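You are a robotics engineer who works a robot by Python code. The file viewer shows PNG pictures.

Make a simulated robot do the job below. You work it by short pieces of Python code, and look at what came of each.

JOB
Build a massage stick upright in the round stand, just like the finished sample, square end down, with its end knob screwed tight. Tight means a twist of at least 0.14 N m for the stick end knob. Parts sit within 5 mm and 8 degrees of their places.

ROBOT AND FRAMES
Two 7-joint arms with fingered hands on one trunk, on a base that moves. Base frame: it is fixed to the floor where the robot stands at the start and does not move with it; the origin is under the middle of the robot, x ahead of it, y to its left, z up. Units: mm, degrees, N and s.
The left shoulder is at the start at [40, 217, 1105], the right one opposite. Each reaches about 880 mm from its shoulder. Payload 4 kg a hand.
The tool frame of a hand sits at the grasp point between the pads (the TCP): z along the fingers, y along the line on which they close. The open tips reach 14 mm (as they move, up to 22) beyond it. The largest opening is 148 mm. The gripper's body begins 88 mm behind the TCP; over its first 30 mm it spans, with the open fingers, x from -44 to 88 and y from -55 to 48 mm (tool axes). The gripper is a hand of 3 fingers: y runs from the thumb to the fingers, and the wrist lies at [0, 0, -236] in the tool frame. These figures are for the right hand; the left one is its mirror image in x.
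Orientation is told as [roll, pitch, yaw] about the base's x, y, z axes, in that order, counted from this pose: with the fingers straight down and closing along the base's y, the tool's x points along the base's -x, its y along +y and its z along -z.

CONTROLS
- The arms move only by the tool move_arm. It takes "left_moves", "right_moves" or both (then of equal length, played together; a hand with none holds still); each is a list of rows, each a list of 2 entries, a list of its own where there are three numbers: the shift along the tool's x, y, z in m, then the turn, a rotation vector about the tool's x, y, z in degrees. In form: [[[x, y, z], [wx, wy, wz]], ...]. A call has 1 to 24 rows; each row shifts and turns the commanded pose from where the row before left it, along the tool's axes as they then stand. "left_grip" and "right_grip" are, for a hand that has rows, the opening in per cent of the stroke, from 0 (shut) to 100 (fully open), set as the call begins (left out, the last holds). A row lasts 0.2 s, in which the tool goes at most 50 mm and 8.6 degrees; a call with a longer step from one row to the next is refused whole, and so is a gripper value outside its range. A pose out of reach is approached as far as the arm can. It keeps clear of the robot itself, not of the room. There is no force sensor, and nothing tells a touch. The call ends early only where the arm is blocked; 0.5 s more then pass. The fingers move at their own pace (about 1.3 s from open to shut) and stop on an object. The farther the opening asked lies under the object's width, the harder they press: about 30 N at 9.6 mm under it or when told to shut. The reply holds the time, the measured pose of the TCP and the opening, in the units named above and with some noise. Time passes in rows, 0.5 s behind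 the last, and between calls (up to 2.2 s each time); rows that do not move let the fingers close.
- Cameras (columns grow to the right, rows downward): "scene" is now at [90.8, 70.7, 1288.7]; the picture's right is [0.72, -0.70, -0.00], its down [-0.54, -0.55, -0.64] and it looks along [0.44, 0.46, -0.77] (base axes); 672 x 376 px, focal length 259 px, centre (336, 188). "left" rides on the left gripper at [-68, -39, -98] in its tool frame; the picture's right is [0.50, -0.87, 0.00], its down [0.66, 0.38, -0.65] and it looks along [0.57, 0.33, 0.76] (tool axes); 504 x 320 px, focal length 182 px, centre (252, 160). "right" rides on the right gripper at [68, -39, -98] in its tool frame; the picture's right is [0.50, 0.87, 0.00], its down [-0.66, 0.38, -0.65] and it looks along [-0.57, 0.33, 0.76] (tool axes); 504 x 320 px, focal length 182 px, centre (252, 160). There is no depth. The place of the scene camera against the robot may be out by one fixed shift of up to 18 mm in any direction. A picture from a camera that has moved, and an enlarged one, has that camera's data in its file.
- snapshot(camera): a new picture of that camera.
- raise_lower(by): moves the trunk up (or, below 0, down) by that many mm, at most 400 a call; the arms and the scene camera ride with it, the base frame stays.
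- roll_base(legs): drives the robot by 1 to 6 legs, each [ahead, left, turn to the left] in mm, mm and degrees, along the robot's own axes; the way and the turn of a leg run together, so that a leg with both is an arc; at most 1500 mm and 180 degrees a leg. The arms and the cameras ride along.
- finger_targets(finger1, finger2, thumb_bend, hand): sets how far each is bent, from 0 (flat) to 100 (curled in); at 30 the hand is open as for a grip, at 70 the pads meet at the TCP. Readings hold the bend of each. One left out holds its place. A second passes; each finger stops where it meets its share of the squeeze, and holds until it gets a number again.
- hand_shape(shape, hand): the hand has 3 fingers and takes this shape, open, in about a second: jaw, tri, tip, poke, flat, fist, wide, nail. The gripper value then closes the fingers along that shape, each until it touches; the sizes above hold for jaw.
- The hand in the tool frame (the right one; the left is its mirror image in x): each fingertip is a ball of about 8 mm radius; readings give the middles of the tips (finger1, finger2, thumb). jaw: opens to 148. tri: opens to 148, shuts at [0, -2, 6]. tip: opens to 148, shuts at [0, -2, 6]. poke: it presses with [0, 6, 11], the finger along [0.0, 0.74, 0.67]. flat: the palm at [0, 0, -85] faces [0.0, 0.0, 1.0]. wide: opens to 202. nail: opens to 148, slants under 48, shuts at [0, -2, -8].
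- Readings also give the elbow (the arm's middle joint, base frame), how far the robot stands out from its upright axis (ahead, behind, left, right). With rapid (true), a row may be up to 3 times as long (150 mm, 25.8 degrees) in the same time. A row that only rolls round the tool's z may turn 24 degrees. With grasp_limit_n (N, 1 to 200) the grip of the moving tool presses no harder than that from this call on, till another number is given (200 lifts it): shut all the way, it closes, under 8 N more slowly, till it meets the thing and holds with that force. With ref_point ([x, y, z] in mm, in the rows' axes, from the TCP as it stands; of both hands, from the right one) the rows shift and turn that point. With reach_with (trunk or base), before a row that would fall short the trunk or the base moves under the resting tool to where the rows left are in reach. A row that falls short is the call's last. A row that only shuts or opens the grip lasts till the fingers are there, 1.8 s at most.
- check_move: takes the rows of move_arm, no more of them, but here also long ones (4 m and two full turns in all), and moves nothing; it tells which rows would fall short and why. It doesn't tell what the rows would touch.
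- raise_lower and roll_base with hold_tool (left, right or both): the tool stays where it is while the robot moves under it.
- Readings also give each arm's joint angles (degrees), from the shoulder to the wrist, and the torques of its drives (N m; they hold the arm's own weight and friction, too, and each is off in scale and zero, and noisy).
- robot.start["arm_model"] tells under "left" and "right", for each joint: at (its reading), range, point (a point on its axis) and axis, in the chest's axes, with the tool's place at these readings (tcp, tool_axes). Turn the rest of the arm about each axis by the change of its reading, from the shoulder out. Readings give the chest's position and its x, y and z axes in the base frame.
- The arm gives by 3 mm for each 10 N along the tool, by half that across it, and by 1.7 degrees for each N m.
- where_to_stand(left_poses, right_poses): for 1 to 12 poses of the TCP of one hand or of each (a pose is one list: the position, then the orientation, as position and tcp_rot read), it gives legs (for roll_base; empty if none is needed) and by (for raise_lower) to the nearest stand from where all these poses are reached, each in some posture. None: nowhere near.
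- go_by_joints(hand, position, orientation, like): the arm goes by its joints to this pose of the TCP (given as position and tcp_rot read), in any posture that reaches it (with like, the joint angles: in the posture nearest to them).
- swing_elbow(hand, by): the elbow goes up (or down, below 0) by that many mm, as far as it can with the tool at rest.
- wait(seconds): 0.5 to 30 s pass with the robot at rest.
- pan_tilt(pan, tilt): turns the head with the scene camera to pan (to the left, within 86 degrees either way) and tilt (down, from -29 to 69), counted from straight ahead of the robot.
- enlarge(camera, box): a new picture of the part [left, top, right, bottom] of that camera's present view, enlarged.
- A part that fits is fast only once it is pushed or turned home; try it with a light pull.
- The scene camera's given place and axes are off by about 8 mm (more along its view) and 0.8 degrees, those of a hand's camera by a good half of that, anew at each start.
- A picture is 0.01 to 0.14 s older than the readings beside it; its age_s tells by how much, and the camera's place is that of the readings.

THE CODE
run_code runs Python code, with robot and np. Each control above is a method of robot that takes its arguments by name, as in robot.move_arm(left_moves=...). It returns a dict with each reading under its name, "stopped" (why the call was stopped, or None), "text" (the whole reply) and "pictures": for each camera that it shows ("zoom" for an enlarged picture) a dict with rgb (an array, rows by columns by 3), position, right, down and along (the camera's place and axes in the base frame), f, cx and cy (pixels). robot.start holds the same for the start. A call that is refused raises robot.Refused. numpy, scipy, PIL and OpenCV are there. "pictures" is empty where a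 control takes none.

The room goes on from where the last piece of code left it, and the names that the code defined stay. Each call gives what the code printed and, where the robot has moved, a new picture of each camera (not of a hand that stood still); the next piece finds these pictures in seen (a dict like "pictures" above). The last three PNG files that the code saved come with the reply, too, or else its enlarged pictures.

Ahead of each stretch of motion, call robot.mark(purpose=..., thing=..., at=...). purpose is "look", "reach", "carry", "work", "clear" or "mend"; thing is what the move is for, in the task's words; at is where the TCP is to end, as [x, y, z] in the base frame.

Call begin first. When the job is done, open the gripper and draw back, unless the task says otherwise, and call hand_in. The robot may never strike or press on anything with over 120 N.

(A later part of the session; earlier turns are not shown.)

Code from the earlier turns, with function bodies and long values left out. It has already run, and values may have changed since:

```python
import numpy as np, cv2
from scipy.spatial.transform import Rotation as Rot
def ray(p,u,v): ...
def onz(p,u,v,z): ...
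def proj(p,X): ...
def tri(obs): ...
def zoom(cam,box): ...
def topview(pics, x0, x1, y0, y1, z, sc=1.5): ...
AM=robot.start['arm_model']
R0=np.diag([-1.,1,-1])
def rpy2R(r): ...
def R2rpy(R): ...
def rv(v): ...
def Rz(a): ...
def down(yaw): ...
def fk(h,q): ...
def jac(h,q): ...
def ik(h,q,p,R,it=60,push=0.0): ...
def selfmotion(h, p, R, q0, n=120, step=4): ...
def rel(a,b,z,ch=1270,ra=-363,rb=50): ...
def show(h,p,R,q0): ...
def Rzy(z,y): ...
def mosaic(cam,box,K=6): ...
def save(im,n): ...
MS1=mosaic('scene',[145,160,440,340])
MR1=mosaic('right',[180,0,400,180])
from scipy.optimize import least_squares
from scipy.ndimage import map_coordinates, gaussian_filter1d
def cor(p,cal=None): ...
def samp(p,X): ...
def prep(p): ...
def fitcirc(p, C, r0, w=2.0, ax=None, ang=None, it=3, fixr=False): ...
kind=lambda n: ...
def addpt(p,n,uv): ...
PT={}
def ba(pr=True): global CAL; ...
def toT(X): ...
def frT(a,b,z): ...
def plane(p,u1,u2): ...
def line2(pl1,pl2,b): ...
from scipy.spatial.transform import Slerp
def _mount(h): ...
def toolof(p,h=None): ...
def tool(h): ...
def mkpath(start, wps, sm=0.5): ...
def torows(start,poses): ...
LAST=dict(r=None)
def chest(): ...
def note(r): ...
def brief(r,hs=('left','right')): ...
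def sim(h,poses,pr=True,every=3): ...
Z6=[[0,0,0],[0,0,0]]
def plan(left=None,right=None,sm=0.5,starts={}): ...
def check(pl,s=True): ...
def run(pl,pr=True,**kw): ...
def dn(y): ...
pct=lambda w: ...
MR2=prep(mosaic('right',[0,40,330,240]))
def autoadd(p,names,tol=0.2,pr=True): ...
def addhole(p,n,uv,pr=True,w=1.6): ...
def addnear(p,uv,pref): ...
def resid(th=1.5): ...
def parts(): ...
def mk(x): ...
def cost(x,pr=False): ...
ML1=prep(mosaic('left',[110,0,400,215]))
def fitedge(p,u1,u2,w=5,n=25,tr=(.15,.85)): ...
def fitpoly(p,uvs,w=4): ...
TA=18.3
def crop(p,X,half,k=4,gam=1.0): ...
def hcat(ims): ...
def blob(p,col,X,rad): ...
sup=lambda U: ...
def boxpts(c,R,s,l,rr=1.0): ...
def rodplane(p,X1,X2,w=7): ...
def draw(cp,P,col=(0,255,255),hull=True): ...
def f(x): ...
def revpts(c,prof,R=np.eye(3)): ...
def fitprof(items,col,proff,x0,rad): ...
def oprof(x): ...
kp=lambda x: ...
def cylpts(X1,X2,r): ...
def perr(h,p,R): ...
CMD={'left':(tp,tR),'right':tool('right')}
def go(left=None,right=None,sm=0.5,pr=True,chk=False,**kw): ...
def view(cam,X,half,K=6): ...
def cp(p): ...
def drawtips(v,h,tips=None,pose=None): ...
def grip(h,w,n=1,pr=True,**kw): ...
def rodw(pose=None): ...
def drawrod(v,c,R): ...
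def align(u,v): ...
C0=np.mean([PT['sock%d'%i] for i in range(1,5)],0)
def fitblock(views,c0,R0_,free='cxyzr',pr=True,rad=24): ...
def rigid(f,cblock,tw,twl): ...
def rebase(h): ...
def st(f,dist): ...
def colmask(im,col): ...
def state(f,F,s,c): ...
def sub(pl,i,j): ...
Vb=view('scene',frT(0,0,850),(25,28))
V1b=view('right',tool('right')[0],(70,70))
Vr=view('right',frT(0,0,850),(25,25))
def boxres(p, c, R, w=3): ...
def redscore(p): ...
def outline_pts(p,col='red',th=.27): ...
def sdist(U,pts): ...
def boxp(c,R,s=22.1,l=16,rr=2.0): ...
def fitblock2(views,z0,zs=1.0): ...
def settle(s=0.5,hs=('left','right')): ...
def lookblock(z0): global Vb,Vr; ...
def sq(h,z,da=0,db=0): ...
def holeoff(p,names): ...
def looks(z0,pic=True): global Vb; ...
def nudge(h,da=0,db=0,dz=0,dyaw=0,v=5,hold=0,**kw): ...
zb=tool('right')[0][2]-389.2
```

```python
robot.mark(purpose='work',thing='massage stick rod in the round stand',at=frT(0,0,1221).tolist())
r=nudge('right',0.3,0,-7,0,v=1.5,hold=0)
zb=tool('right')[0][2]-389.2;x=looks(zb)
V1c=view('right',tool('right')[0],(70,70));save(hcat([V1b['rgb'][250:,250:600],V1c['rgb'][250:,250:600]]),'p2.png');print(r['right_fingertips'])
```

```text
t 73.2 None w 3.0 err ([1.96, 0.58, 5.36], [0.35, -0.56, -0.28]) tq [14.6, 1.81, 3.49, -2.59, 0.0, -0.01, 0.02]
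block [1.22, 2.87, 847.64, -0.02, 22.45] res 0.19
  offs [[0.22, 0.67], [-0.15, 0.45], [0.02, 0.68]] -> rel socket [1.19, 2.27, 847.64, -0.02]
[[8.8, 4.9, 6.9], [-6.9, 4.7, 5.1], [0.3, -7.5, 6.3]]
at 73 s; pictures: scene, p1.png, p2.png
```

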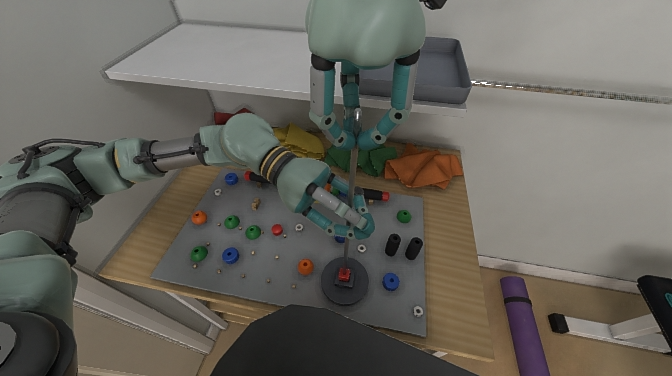

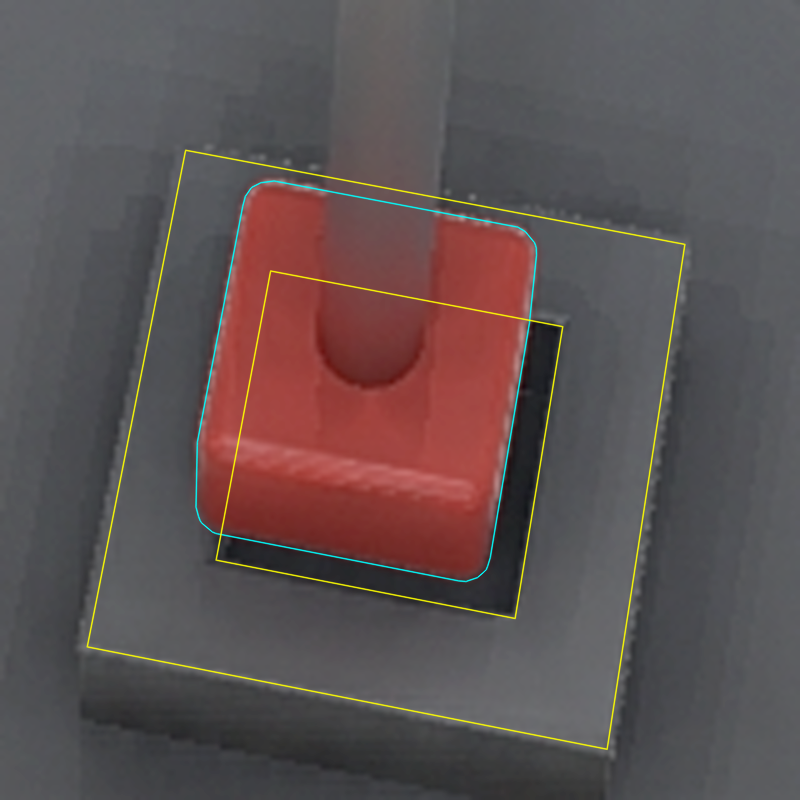

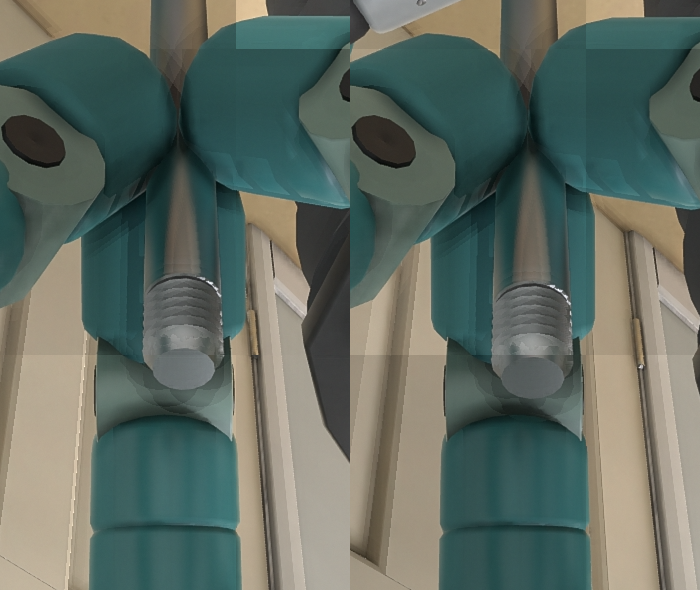

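```python
pL,RL=CMD['left'];pR,RR=CMD['right']
r=go(left=[(pL+Rz(TA)@[-15,-15,0],RL,3)],right=[(pR+Rz(TA)@[-30,-29,1.0],RR,6)])
def fitblock3(v,top,z0):
    q=cor(v);pts=outline_pts(v)
    def pose(x):
        c=frT(x[0],x[1],z0);d=(top-c)/np.linalg.norm(top-c);return c,align(np.array([0,0,1.]),d+1e-9)@Rz(TA+x[2])
    s=least_squares(lambda x:sdist(proj(q,boxp(*pose(x),22.4)),pts),[0,0,0],loss='cauchy',f_scale=.5);return s.x,pose(s.x),np.median(np.abs(s.fun))
def looks(dz=0):
    global Vb
    Vb=prep(mosaic('scene',[295,238,403,298]));off=holeoff(Vb,['orange1','blue1','spacer2']).mean(0)
    top=tool('right')[0];z0=top[2]-np.sqrt((389.2-dz)**2-np.sum(toT(top)[:2]**2))
    x,ps,e=fitblock3(crop(Vb,frT(0,0,z0),75,1),top,z0)
    print('top',toT(top),'block z',z0.round(2),'rel socket',np.round(x-np.r_[off,0],2).tolist(),'res',e.round(2))
    v=crop(Vb,frT(0,0,845),80,5,.7);draw(v,boxp(*ps));draw(v,sq(11.2,C0[2],*off),(255,255,0));save(v,'p1.png')
looks()
```

```text
t 75.8 stopped None chest z 1231.6
  left T [ -26.4  -35.8 1075.3] rot [3.9, 76.0, 89.5] w 2.6 q [ 54.  60. -65. 126. -58.  51.  10.] elbowT [ -49.8  431.6 1123.2]
     tips [[-1.8, 1.6, 4.6], [4.7, 0.3, 4.8], [-0.4, -5.8, 2.2]] tq [10.77, 5.1, 6.08, 1.92, 0.47, -0.15, 0.01]
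  right T [ -25.   -26.3 1234.7] rot [-0.6, 0.0, 127.2] w 3.2 q [128.   4. -88.  99. -86. 107.  32.] elbowT [ -81.3 -303.4 1462.8]
     tips [[10.5, 4.9, 6.6], [-6.9, 4.7, 5.1], [0.0, -7.1, 5.6]] tq [15.28, 1.96, 4.42, -3.37, 0.07, 0.04, 0.04]
   left err ([0.75, -0.11, -0.38], [0.19, 0.06, 0.05])
   right err ([2.18, 1.0, 2.01], [0.22, -0.51, -0.32])
top [ -25.4  -26.8 1234.5] block z 847.04 rel socket [0.8, 1.66, 0.12] res 0.26
at 76 s; pictures: scene, right, left, p1.png
```

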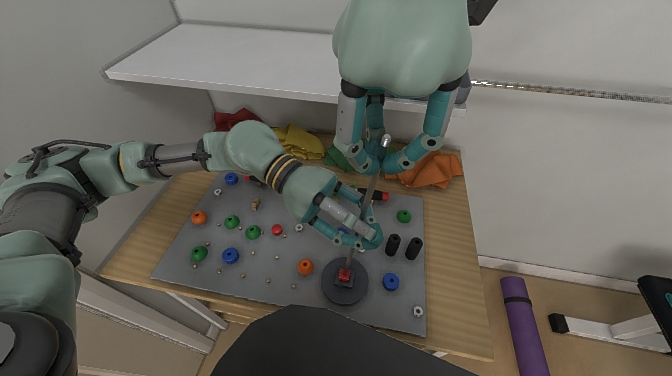

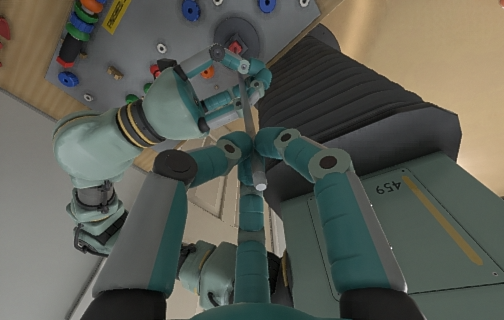

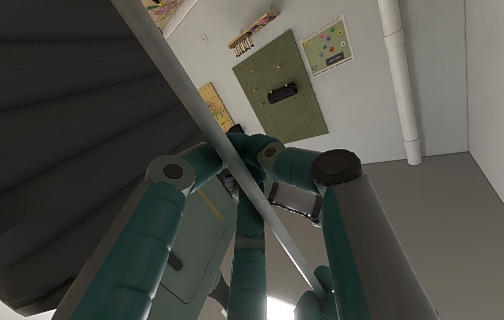

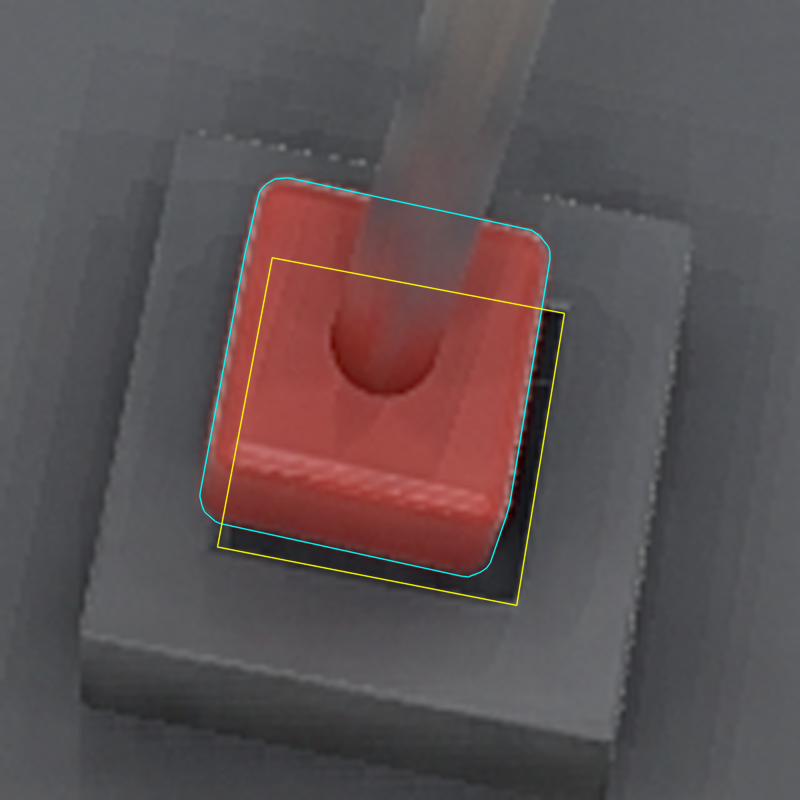

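```python
def looks(dz=0):
    global Vb
    Vb=prep(mosaic('scene',[295,238,403,298]));off=holeoff(Vb,['orange1','blue1','spacer2']).mean(0)
    top=tool('right')[0];z0=top[2]-np.sqrt((389.2-dz)**2-np.sum(toT(top)[:2]**2))
    x,ps,e=fitblock3(crop(Vb,frT(0,0,z0),75,1),top,z0);x=x-np.r_[off,0]
    print('top',toT(top),'block z',z0.round(2),'rel socket',np.round(x,2).tolist(),'res',e.round(2))
    v=crop(Vb,frT(0,0,845),80,5,.7);draw(v,boxp(*ps));draw(v,sq(11.2,C0[2],*off),(255,255,0));save(v,'p1.png')
    return x,z0
for dz in(1.4,.6,.5,.5):
    r=nudge('right',dz=dz,v=1)
    x,z0=looks()
    if x[1]<1.0 or z0>848.3: break
```

```text
t 77.3 None w 3.1 err ([2.51, 0.68, 1.31], [0.17, -0.46, -0.25]) tq [16.7, 2.96, 5.18, -3.98, 0.06, 0.07, 0.02]
top [ -25.1  -27.1 1235.2] block z 847.74 rel socket [0.46, 1.49, 0.01] res 0.27
t 78.5 None w 2.9 err ([1.87, 0.43, 0.52], [0.18, -0.45, -0.21]) tq [16.6, 2.5, 5.41, -4.48, 0.08, 0.11, 0.02]
top [ -25.7  -27.4 1235. ] block z 847.61 rel socket [0.5, 1.52, -0.05] res 0.27
t 79.8 None w 3.5 err ([2.2, 1.55, 0.03], [0.18, -0.44, -0.18]) tq [17.04, 3.2, 5.49, -4.09, 0.12, 0.2, -0.05]
top [ -25.4  -26.3 1235. ] block z 847.53 rel socket [0.55, 1.55, 0.1] res 0.29
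t 81.0 None w 2.8 err ([1.26, 2.28, 0.08], [0.21, -0.43, -0.22]) tq [17.6, 3.23, 5.57, -5.13, 0.13, 0.25, 0.02]
top [ -26.3  -25.5 1235.6] block z 848.08 rel socket [-1.13, -1.18, 0.04] res 0.16
at 81 s; pictures: scene, p1.png
```

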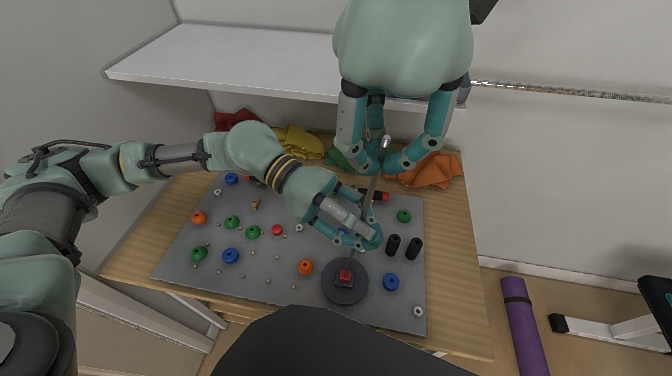

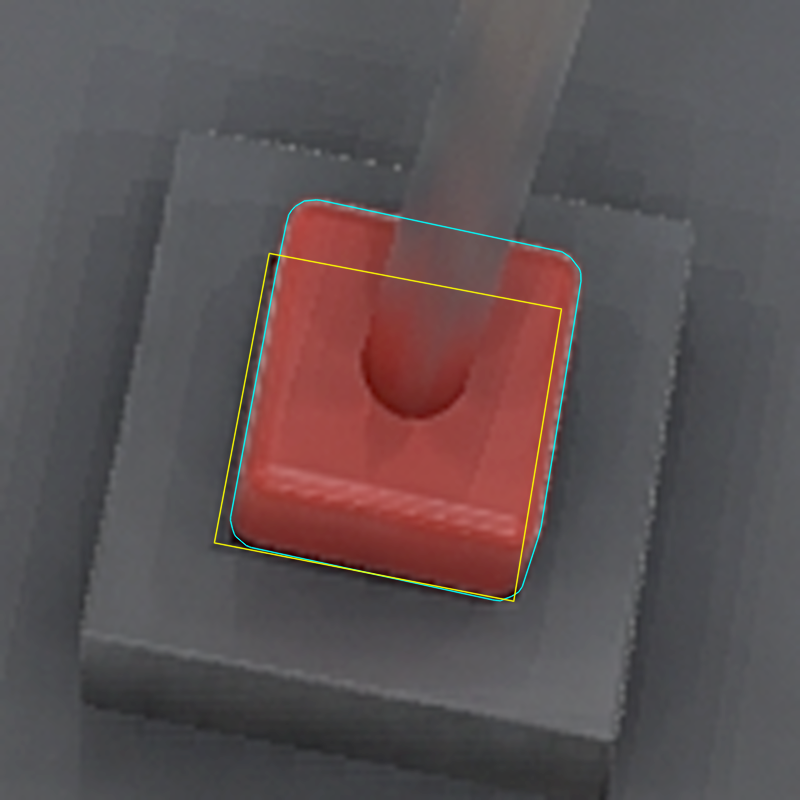

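```python
pL,RL=CMD['left'];pR,RR=CMD['right'];T_=Rz(TA)
r=go(left=[(pL+T_@[1,1,0],RL,.6),(pL+T_@[14,14,0],RL,3)],right=[(pR+T_@[2,2,-2.6],RR,1.6),(pR+T_@[16,15.5,-3.6],RR,6),(pR+T_@[26.3,25.5,-6.5],RR,5)],sm=.3)
x,z0=looks()
```

```text
t 83.9 stopped None chest z 1232.8
  left T [ -13.1  -23.6 1077.1] rot [4.0, 76.0, 89.6] w 2.6 q [ 54.  61. -63. 123. -56.  55.   6.] elbowT [ -51.2  438.  1122.7]
     tips [[-1.8, 1.6, 4.6], [4.7, 0.3, 4.8], [-0.4, -5.8, 2.2]] tq [10.82, 5.22, 6.26, 1.94, 0.55, -0.09, -0.05]
  right T [  -0.1   -1.7 1229.3] rot [-0.5, 0.0, 127.3] w 2.2 q [128.  -1. -90.  92. -87. 107.  28.] elbowT [ -73.7 -275.3 1455.1]
     tips [[9.6, 5.6, 6.0], [-8.3, 3.8, 5.8], [1.0, -8.0, 5.4]] tq [18.63, 3.36, 5.77, -5.31, 0.01, 0.11, -0.01]
   left err ([0.46, 0.73, -0.68], [0.12, 0.13, 0.01])
   right err ([2.04, 1.18, 0.7], [0.13, -0.43, -0.22])
top [   0.7   -1.1 1229.7] block z 840.48 rel socket [0.01, 0.03, 0.04] res 0.3
at 84 s; pictures: scene, right, left, p1.png
```

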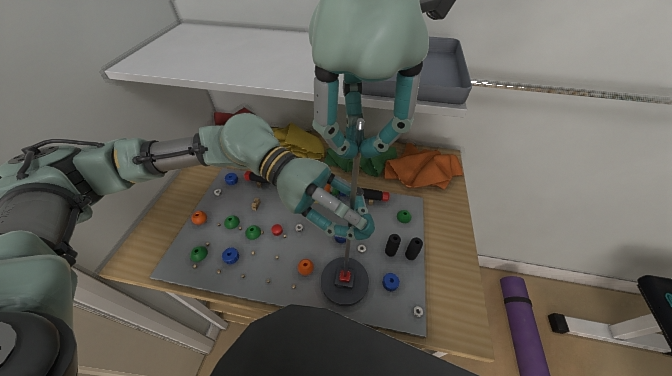

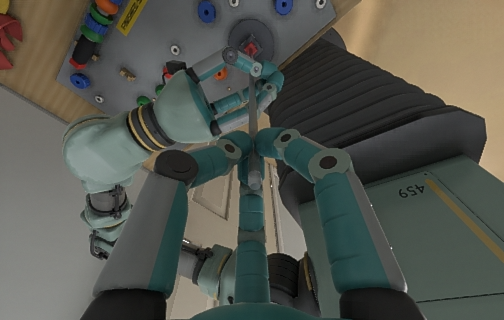

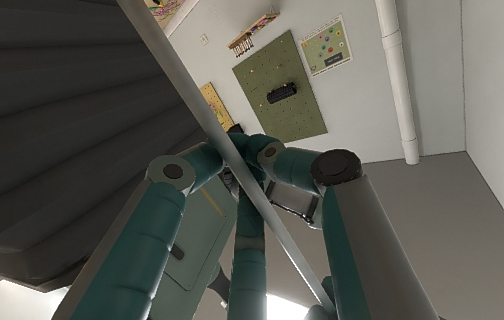

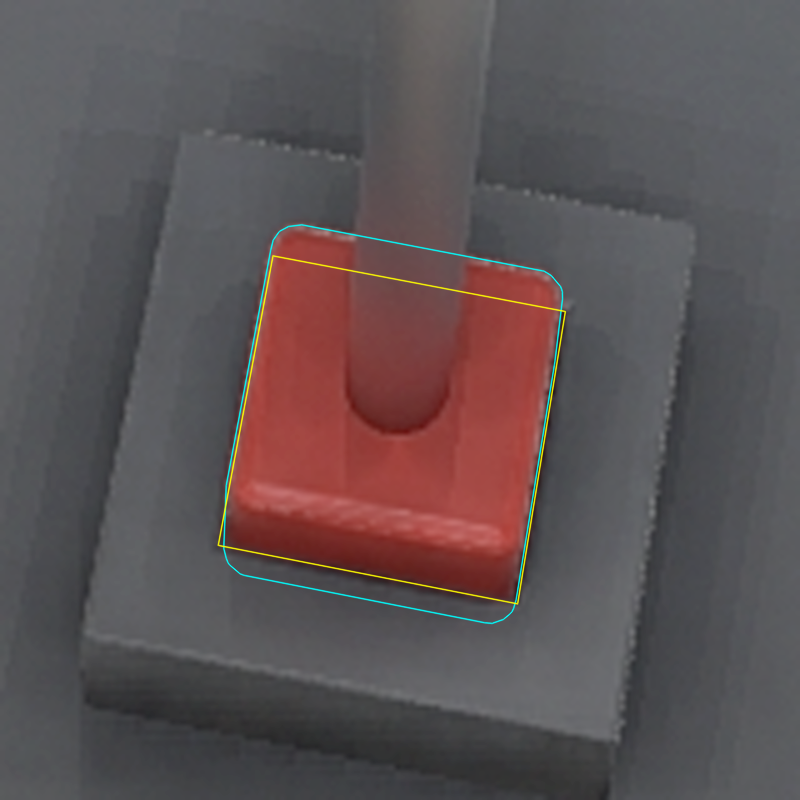

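```python
r=nudge('right',-0.5,0.8,-13,0,v=2.5)
x,z0=looks();print(r['right_fingertips'])
```

```text
t 86.1 None w 3.2 err ([2.72, 3.41, 5.51], [0.29, -0.66, -0.26]) tq [14.09, 1.4, 3.44, -2.14, 0.06, 0.14, -0.02]
top [   0.9    1.9 1221.5] block z 832.29 rel socket [0.32, 0.18, 0.69] res 0.37
[[9.2, 4.8, 4.6], [-7.3, 3.3, 5.1], [0.1, -8.5, 4.5]]
at 86 s; pictures: scene, right, p1.png
```

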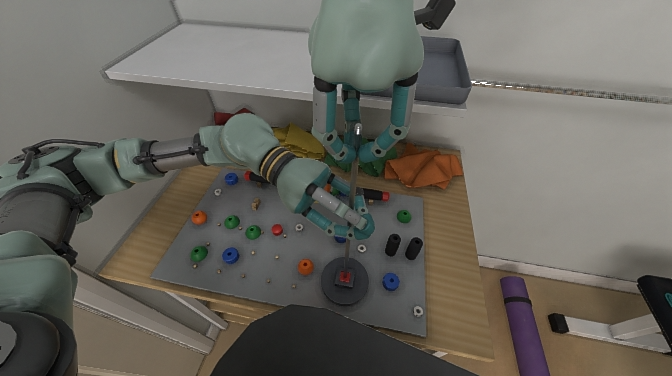

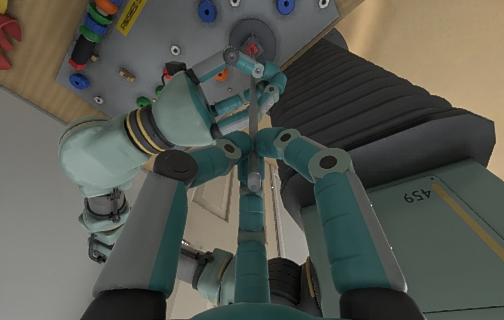

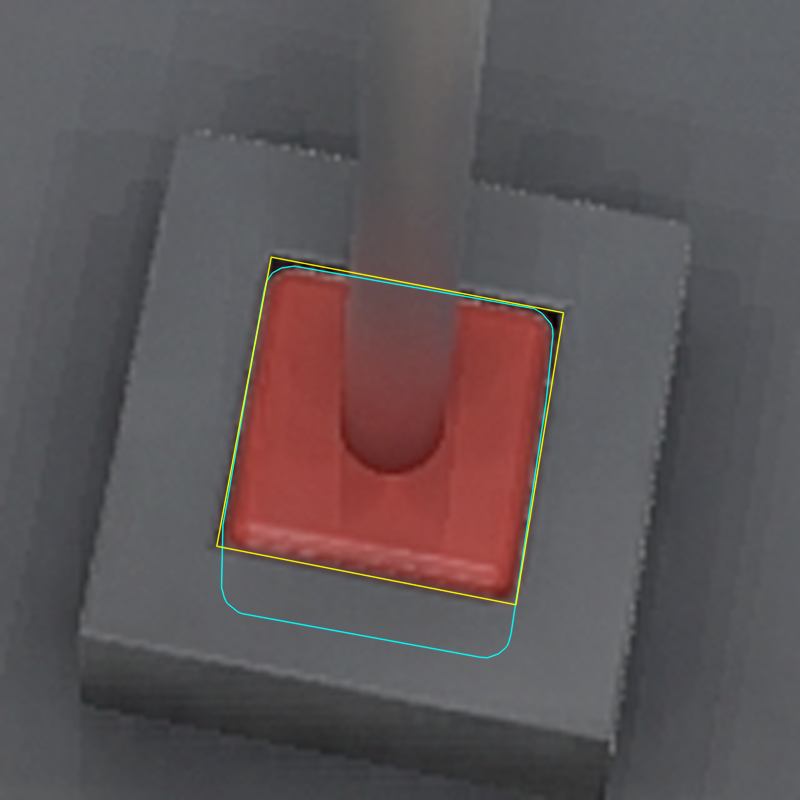

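```python
r=nudge('right',0,0,8.5,0,v=3)
x,z0=looks();print(r['right_fingertips'])
```

```text
t 87.8 None w 3.7 err ([3.17, 1.69, -0.0], [0.07, -0.38, -0.27]) tq [18.64, 4.72, 5.63, -4.8, 0.02, 0.06, 0.02]
top [   1.4    0.2 1224.5] block z 835.28 rel socket [0.05, 0.04, 0.26] res 0.18
[[9.2, 4.8, 4.6], [-8.3, 3.6, 5.3], [0.1, -8.5, 4.5]]
at 88 s; pictures: scene, right, p1.png
```

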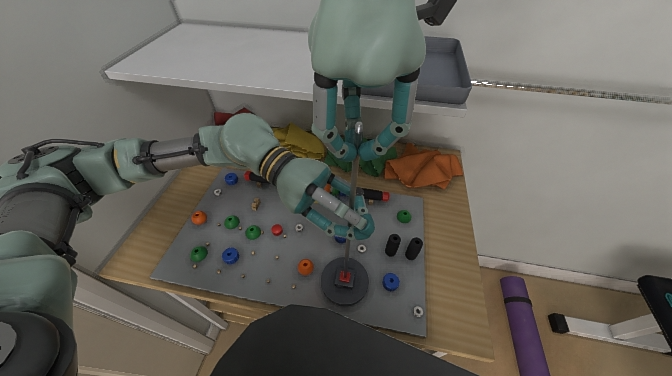

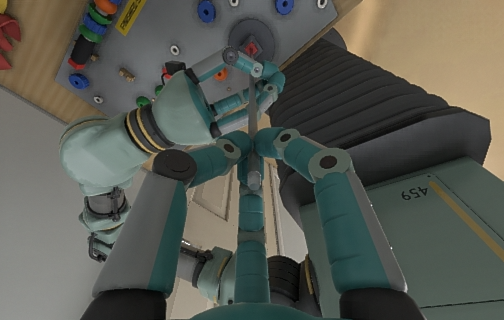

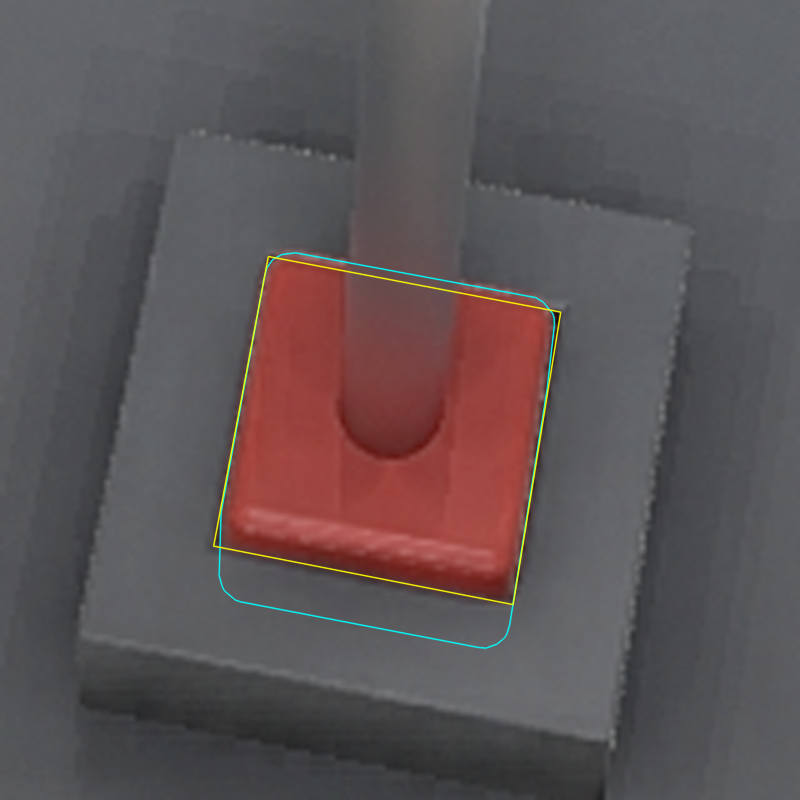

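```python
r=nudge('right',-0.8,0,-3.6,0,v=2)
robot.mark(purpose='clear',thing='massage stick rod',at=CMD['right'][0].tolist())
r=grip('right',52,n=2)
settle(0.5)
Vs=view('scene',frT(0,0,1235),(45,45));Vr=view('right',frT(0,0,1235),(60,60));Vb=view('scene',frT(0,0,840),(18,18))
ims=[cp(Vs),cp(Vr),crop(Vb,(108,108),100,3)]
for v in ims[:2]: draw(v,cylpts(frT(0,0,1150),frT(0,0,1250.7),4))
save(hcat(ims),'p1.png')
```

```text
t 89.2 None w 4.2 err ([0.78, 0.48, 2.17], [0.15, -0.48, -0.17]) tq [17.3, 3.57, 5.24, -4.19, 0.04, 0.2, -0.02]
t 90.8 stopped None chest z 1233.0
  right T [  -1.1   -0.7 1221.5] rot [-0.5, 0.1, 127.2] w 52.9 q [127.  -1. -90.  93. -87. 106.  30.] elbowT [ -71.  -276.1 1453.4]
     tips [[29.8, 16.7, 6.1], [-28.4, 17.0, 5.4], [0.2, -33.5, 6.0]] tq [17.89, 4.08, 5.52, -4.42, 0.03, 0.1, 0.0]
   err ([0.77, 0.48, 1.78], [0.15, -0.47, -0.17]) bend [56.0, 56.0, 56.0]
t 91.5 [('left', ([0.46, 0.73, -0.68], [0.12, 0.12, 0.01])), ('right', ([0.79, 0.49, 1.87], [0.15, -0.48, -0.18]))]
at 91 s; pictures: scene, right, p1.png
```

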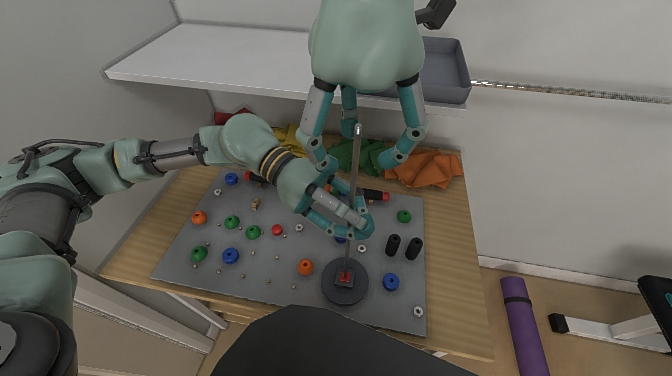

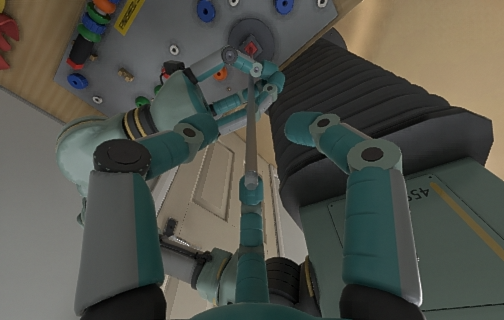

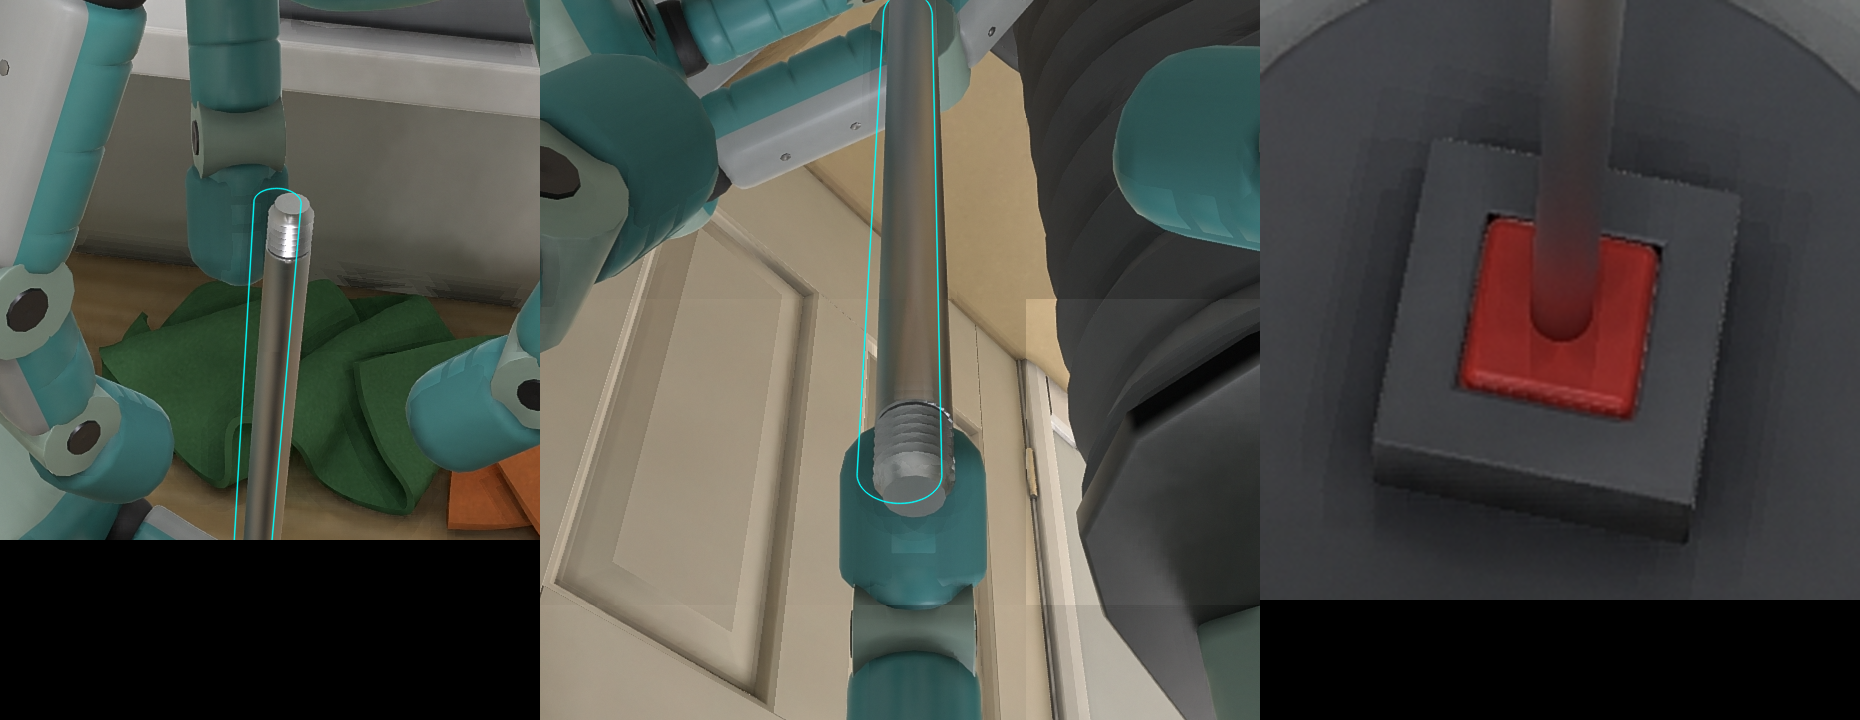

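```python
X,e=tri([(cor(Vs),291,203),(cor(Vr),374,496)]);print('rod top',toT(X),e)
r=note(robot.hand_shape(shape='nail',hand='left'));brief(r,['left'])
# re-seat my idea of the commanded poses on their mean errors
CMD['right']=(CMD['right'][0]+Rz(TA)@[1.2,.8,1.0],rv(Rz(TA)@[.15,-.4,-.15])@CMD['right'][1])
pL,RL=CMD['left']
g2=toT(PT['grip2']);s3=toT(PT['spacer3'])
midL=Slerp([0,1],Rot.from_matrix([RL,dn(90)]))(.25).as_matrix()
wL=[(pL+RL@[0,8,-55],RL,30),(frT(65,95,1030),midL,35),(frT(s3[0],s3[1],900),dn(90)),(frT(s3[0],s3[1],850),dn(90),30)]
wR=[(frT(0,0,1282),CMD['right'][1],30),(frT(55,-90,1275),dn(114)),(frT(g2[0],g2[1],1130),dn(120)),(frT(g2[0],g2[1],915),dn(120)),(frT(g2[0],g2[1],862),dn(120),25)]
go(left=wL,right=wR,chk=True);
```

```text
rod top [  -1.4   -1.6 1252.5] [0.9 0.9]
t 92.4 stopped None chest z 1233.0
  left T [ -13.1  -23.6 1077.1] rot [4.1, 75.9, 89.6] w 136.4 q [ 54.  61. -63. 123. -56.  55.   6.] elbowT [ -54.1  436.3 1123.9]
     tips [[-65.5, 37.7, 7.6], [63.0, 35.7, 9.7], [-0.7, -75.8, 8.4]] tq [10.67, 5.87, 6.43, 1.86, 0.5, -0.09, -0.07]
rows 18
every row is in reach
left fingertips at the last pose, as now bent (base frame): [[352.0, 533.0, 844.0], [396.0, 403.0, 844.0], [488.0, 505.0, 844.0]]
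right fingertips at the last pose, as now bent (base frame): [[494.0, 163.0, 855.0], [450.0, 202.0, 855.0], [505.0, 221.0, 855.0]]
left
   0 [ -10.4  -17.9 1077.4] q [ 53.  61. -63. 122. -55.  57.   3.] elb [ -56.  438. 1125.] wr [  78.  193. 1134.] e 0.0
   3 [  18.4   45.6 1073. ] q [ 55.  68. -62. 116. -55.  69.  -4.] elb [ -80.  465. 1152.] wr [ 101.  253. 1150.] e 0.0
   6 [  67.9   97.6 1019.8] q [ 62.  69. -68. 109. -74.  78.   2.] elb [ -76.  466. 1171.] wr [ 128.  275. 1163.] e 0.0
   9 [ 89.  117.6 968.6] q [ 70.  66. -76. 113. -99.  83.  22.] elb [ -53.  451. 1180.] wr [ 121.  232. 1172.] e 0.0
   12 [108.8 136.3 917.3] q [  75.   58.  -87.  115. -125.   94.   38.] elb [ -13.  414. 1180.] wr [ 116.  167. 1151.] e 0.0
   15 [115.7 142.8 856. ] q [  72.   53.  -92.  111. -135.   94.   43.] elb [   1.  390. 1155.] wr [ 116.  143. 1092.] e 0.0
   16 [115.7 142.8 850. ] q [  71.   52.  -92.  110. -135.   93.   43.] elb [   1.  389. 1152.] wr [ 116.  143. 1086.] e 0.0
right
   0 [  -1.3   -0.6 1227.8] q [127.  -2. -90.  91. -87. 107.  28.] elb [ -71. -272. 1454.] wr [  -3.   -1. 1464.] e 0.0
   3 [  16.3  -26.8 1277.8] q [132.   1. -92.  83. -86. 114.  14.] elb [ -91. -283. 1477.] wr [  15.  -27. 1513.] e 0.0
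   6 [  67.6 -109.  1228.4] q [126.  10. -98.  87. -91. 110.   2.] elb [ -77. -347. 1443.] wr [  68. -109. 1464.] e 0.0
   9 [  93.  -147.1 1109.8] q [ 114.   15. -103.   95.  -98.   99.    5.] elb [ -50. -386. 1372.] wr [  93. -147. 1346.] e 0.0
   12 [  94.4 -149.2  981.2] q [ 101.   15. -108.   98. -107.   87.   14.] elb [ -27. -390. 1292.] wr [  94. -149. 1217.] e 0.0
   15 [  94.4 -149.2  881.2] q [  90.   13. -113.   95. -114.   80.   18.] elb [ -19. -381. 1224.] wr [  94. -149. 1117.] e 0.0
   17 [  94.4 -149.2  862. ] q [  88.   13. -113.   93. -116.   78.   18.] elb [ -19. -379. 1211.] wr [  94. -149. 1098.] e 0.0
at 93 s; pictures: scene, left
```

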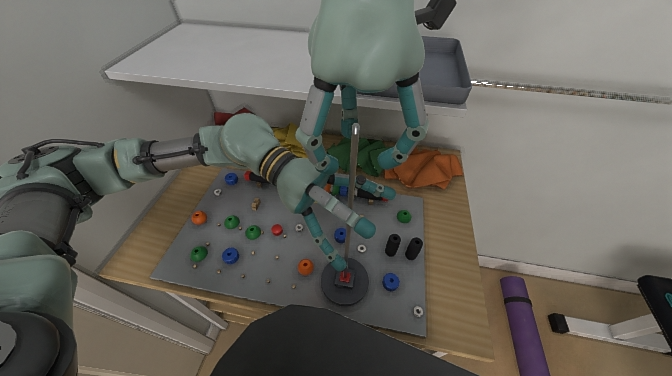

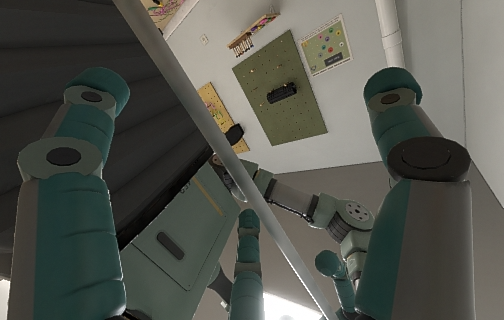

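```python
def handsph(h,w):
    s=1 if h=='right' else -1;r=w/2+8;out=[]
    kn=np.interp(r,[8,35,82],[58,64,70])
    for az in(30,150,270):
        d=np.array([np.cos(np.radians(az)),np.sin(np.radians(az)),0])
        for rr,z,rad in((r,4,10.5),((r+kn)/2,-16,11),(kn,-37,13),((kn+45)/2,-60,12)): out.append((*(d*rr+[0,0,z]),rad))
    out+=[(0,0,-120,52),(0,0,-170,45),(0,0,-236,52),(72*s,-42,-108,24),(55*s,-32,-135,20)]
    return np.array(out)
STK=dict(top=840.,rod=1252.5)
def clear(pl,w={},rod=True):
    for h,v in pl.items():
        S_=handsph(h,w.get(h,LAST['r'][h+'_grip_width']));qs=sim(h,v['poses'],pr=False);m=dict(rod=(1e9,0),shelf=(1e9,0),wall=(1e9,0));prev=v['start']
        for i,((p,R),(q,pts)) in enumerate(zip(v['poses'],qs)):
            for f in(.5,1):
                Rf=Slerp([0,1],Rot.from_matrix([prev[1],R]))(f).as_matrix();pf=prev[0]+(p-prev[0])*f
                X=np.vstack([S_[:,:3]@Rf.T+pf]+[pts[5]+(pts[3]-pts[5])*s for s in(.2,.4,.6,.8,1)]);rad=np.r_[S_[:,3],52,42,42,60,75]
                T=(X-C0)@Rz(TA);T[:,2]=X[:,2];rr=np.hypot(T[:,0],T[:,1])
                d1=np.minimum(np.hypot(rr,np.maximum(0,T[:,2]-STK['rod']+4))-4,np.hypot(np.maximum(0,rr-20),np.maximum(0,T[:,2]-STK['top'])))-rad
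                top=np.where(T[:,1]<110,1185,1138)
                d2=np.sqrt(np.maximum(0,233-T[:,0])**2+np.maximum(0,np.maximum(1120-T[:,2],T[:,2]-top))**2+np.maximum(0,-180-T[:,1])**2)-rad
                d3=np.where(T[:,0]<-50,572,586)-T[:,1]-rad
                for k,d in(('rod',d1),('shelf',d2),('wall',d3)):
                    if d.min()<m[k][0]: m[k]=(round(d.min()),i,int(d.argmin()))
            prev=(p,R)
        rg=np.array(AM[h]['range']);Q=np.array([q for q,_ in qs]);mg=np.minimum(Q-rg[:,0],rg[:,1]-Q).min(0)
        print(h,len(v['poses']),'rows; clearance',m,'limit margin j%d %.0f'%(mg.argmin()+1,mg.min()),'end q',np.round(Q[-1]))
def pre(left=None,right=None,w={},sm=.5):
    pl=plan(left,right,sm,starts=CMD);clear(pl,w)
    t=robot.check_move(**{h+'_moves':v['rows'][:24] for h,v in pl.items()})['text'].split('\n')[0];print(t);return 'every row' in t
if pre(wL,wR,dict(left=70,right=52)):
    robot.mark(purpose='reach',thing='black handle grip',at=wR[-1][0].tolist())
    r=go(left=wL,right=wR,left_grip=pct(70))
```

```text
left 17 rows; clearance {'rod': (12, 1, 4), 'shelf': (56, 6, 14), 'wall': (30, 5, 21)} limit margin j4 22 end q [  71.   52.  -92.  110. -135.   93.   43.]
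right 18 rows; clearance {'rod': (11, 3, 4), 'shelf': (43, 10, 15), 'wall': (532, 1, 6)} limit margin j2 21 end q [  88.   13. -113.   93. -116.   78.   18.]
every row is in reach
t 96.8 stopped None chest z 1233.5
  left T [115.4 143.1 851.7] rot [0.1, 0.0, 108.3] w 70.1 q [  71.   53.  -92.  112. -136.   94.   44.] elbowT [  -1.2  391.2 1153.7]
     tips [[-37.3, 22.1, 4.8], [37.0, 21.0, 5.4], [0.1, -44.1, 4.3]] tq [13.91, 2.7, 6.04, 1.14, -0.13, 0.08, -0.04]
  right T [  93.9 -149.7  861.6] rot [0.3, 0.0, 138.3] w 53.2 q [  88.   13. -113.   94. -116.   79.   19.] elbowT [ -22.4 -378.7 1212.3]
     tips [[29.8, 16.7, 6.1], [-28.4, 17.0, 5.4], [0.2, -33.5, 6.0]] tq [22.54, -1.77, 6.17, 0.77, -0.03, 0.04, 0.06]
   left err ([-0.34, 1.12, 2.79], [0.01, 0.16, 0.07])
   right err ([0.62, 0.24, -1.02], [-0.09, 0.29, -0.04])
at 97 s; pictures: scene, right, left
```

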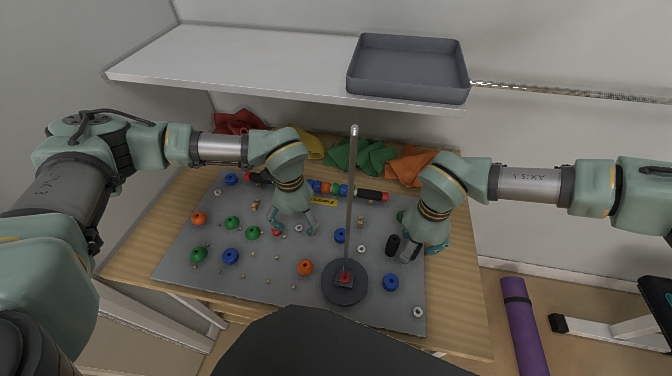

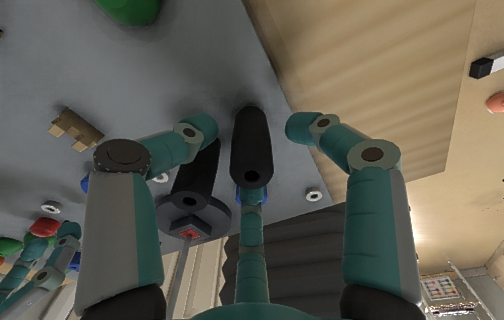

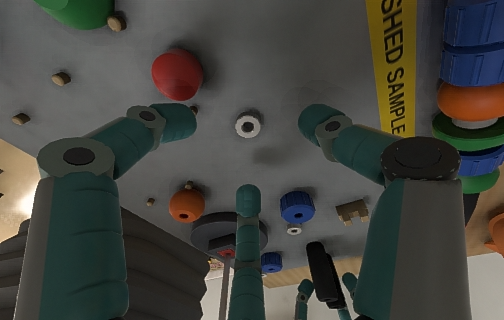

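```python
def rodfit(v,top,z1,z2,span=9,pr=False):
    # lateral place of the shaft as seen in v, between heights z1..z2 ; returns plane (n, point) through the camera
    q=cor(v);base=frT(0,0,833.);side=np.cross([0,0,1.],top-q['position']);side/=np.linalg.norm(side)
    zs=np.linspace(z1,z2,40);f=(zs-833)/(top[2]-833);offs=np.arange(-span-6,span+6.01,.1)
    X=base+(top-base)*f[:,None];X=X[:,None,:]+offs[None,:,None]*side
    val=samp(q,X);g=np.linalg.norm(gaussian_filter1d(np.log(val+15),1.5,axis=1,order=1),axis=-1)
    g=np.minimum(g,np.percentile(g,93));G=np.sqrt(g).mean(0)
    sc=G[:-80]*G[80:];sc=gaussian_filter1d(sc,1);i=sc.argmax();o=offs[i+40]/f.mean()
    return side,o,sc.max()/np.median(sc)
Vs=view('scene',frT(0,0,1235),(25,35));TOP=frT(-1.4,-1.6,1252.5)
print(rodfit(Vs,TOP,1195,1240))
v=crop(Vs,TOP-[0,0,15],110,3);draw(v,cylpts(frT(-1.4,-1.6,1200),TOP,4))
def inhand(h,v,ztool,guess=(0,0),pose=None,w=3):
    p,R=pose or toolof(v,h);q=cor(v)
    C,r_,e=fitcirc(q,p+R@[*guess,ztool],4.5,w=w,ax=(R[:,0],R[:,1]),it=4);return R.T@(C-p),r_,e
p,R=tool('right');Vr=view('right',p,(50,60));c=R.T@(PT['grip2']-p);print(c,inhand('right',Vr,c[2],c[:2]))
save(hcat([v,(255*(Vr['rgb']/255.)**.6).astype(np.uint8)]),'p1.png')
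```

```text
(array([-0.4,  0.9,  0. ]), np.float64(1.7456436931078678), np.float32(5.298087))
[ -0.1   0.8 -20.8] (array([ -0.8,  -0.2, -20.8]), np.float64(4.566732679197116), np.float64(0.021497146019769223))
at 97 s; pictures: p1.png
```

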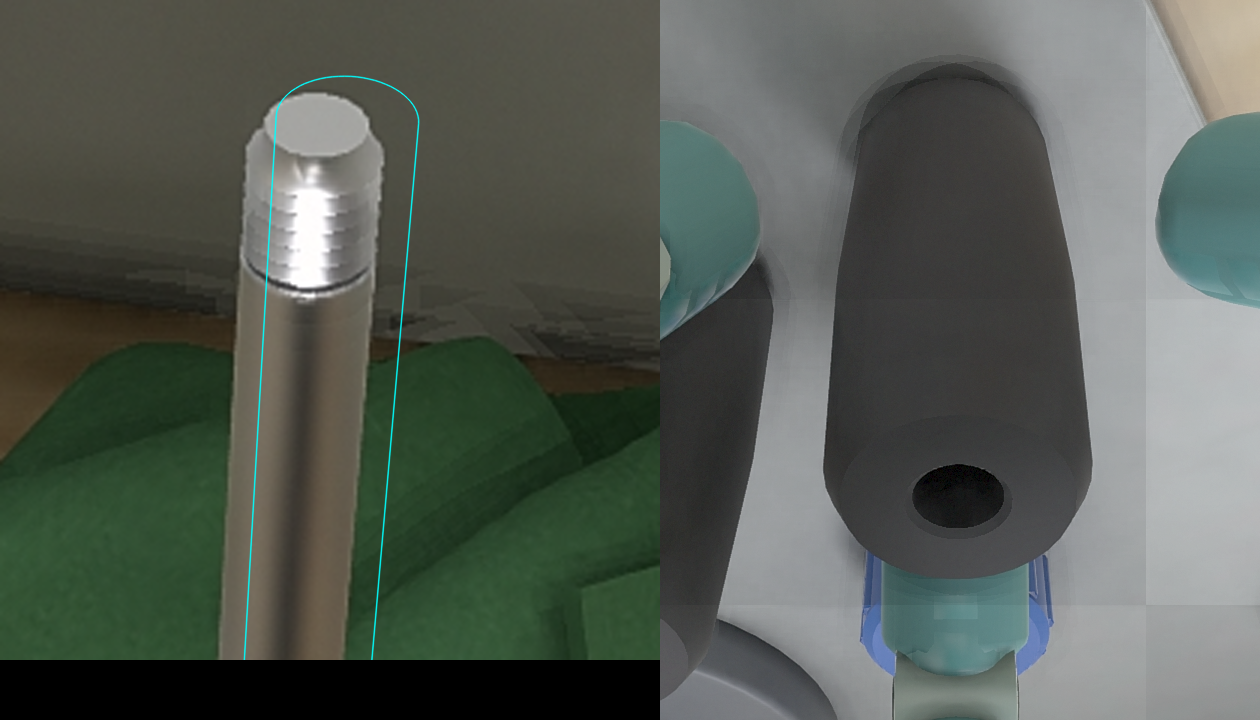

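```python
TOP=frT(0,0,1252.5)
r=grip('right',19,n=2,grasp_limit_n=14)
p,R=tool('right');HOLD=dict(h='right',kind='grip',ztop=(R.T@(PT['grip2']-p))[2],H=72.);print(HOLD)
zt=TOP[2]+12+HOLD['ztop']+HOLD['H']
wR=[(frT(g2[0],g2[1],895),dn(120),22),(frT(80,-130,1200),dn(110)),(frT(40,-62,zt+8),dn(100)),(frT(0,0,zt+3),dn(95),30),(frT(0,0,zt),dn(95),5)]
if pre(right=wR):
    robot.mark(purpose='carry',thing='black handle grip',at=wR[-1][0].tolist())
    r=go(right=wR)
    settle(.5,['right'])
    p,R=tool('right');Vr=view('right',p+R@[0,0,35],(45,75));Vs=view('scene',p+R@[0,0,35],(35,70))
    print(inhand('right',Vr,HOLD['ztop']))
    ims=[crop(v,(v['rgb'].shape[1]//2,450),450,1,.7) for v in(Vr,Vs)]
    for v in ims: draw(v,cylpts(frT(0,0,1100),TOP,4));draw(v,revpts(p,[(12,-HOLD['ztop']),(12,-HOLD['ztop']-72)],R@R0),(255,255,0))
    save(hcat(ims),'p1.png')
```

```text
t 98.3 stopped None chest z 1233.5
  right T [  94.  -149.9  861.7] rot [0.3, 0.0, 138.3] w 26.7 q [  88.   13. -113.   94. -116.   79.   19.] elbowT [ -22.4 -378.7 1212.3]
     tips [[16.2, 9.4, 5.7], [-17.1, 10.3, 4.6], [-0.2, -20.2, 5.4]] tq [22.63, -1.59, 6.02, 0.8, 0.09, -0.03, 0.0]
   err ([0.56, 0.03, -0.93], [-0.1, 0.28, -0.04]) bend [65.0, 64.0, 63.0]
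{'h': 'right', 'kind': 'grip', 'ztop': np.float64(-20.718859629809216), 'H': 72.0}
right 18 rows; clearance {'rod': (52, 15, 4), 'shelf': (51, 5, 15), 'wall': (523, 17, 6)} limit margin j2 19 end q [137.  -4. -91.  76. -84. 120.  26.]
every row is in reach
t 102.6 stopped None chest z 1234.8
  right T [   1.7   -0.5 1314.5] rot [0.3, 0.1, 113.2] w 27.0 q [137.  -3. -91.  77. -84. 119.  26.] elbowT [-110.5 -253.  1500. ]
     tips [[15.5, 8.0, 4.0], [-17.1, 10.3, 4.6], [-0.2, -20.2, 5.4]] tq [16.73, 5.84, 4.67, -5.02, 0.03, 0.13, -0.07]
   right err ([2.33, -0.1, -0.63], [0.05, 0.38, -0.06])
t 103.1 [('right', ([2.4, -0.24, -0.54], [0.04, 0.38, -0.06]))]
(array([ -3.9,  -1.3, -20.7]), np.float64(4.50021740518938), np.float64(0.06605452729992115))
at 103 s; pictures: scene, right, p1.png
```

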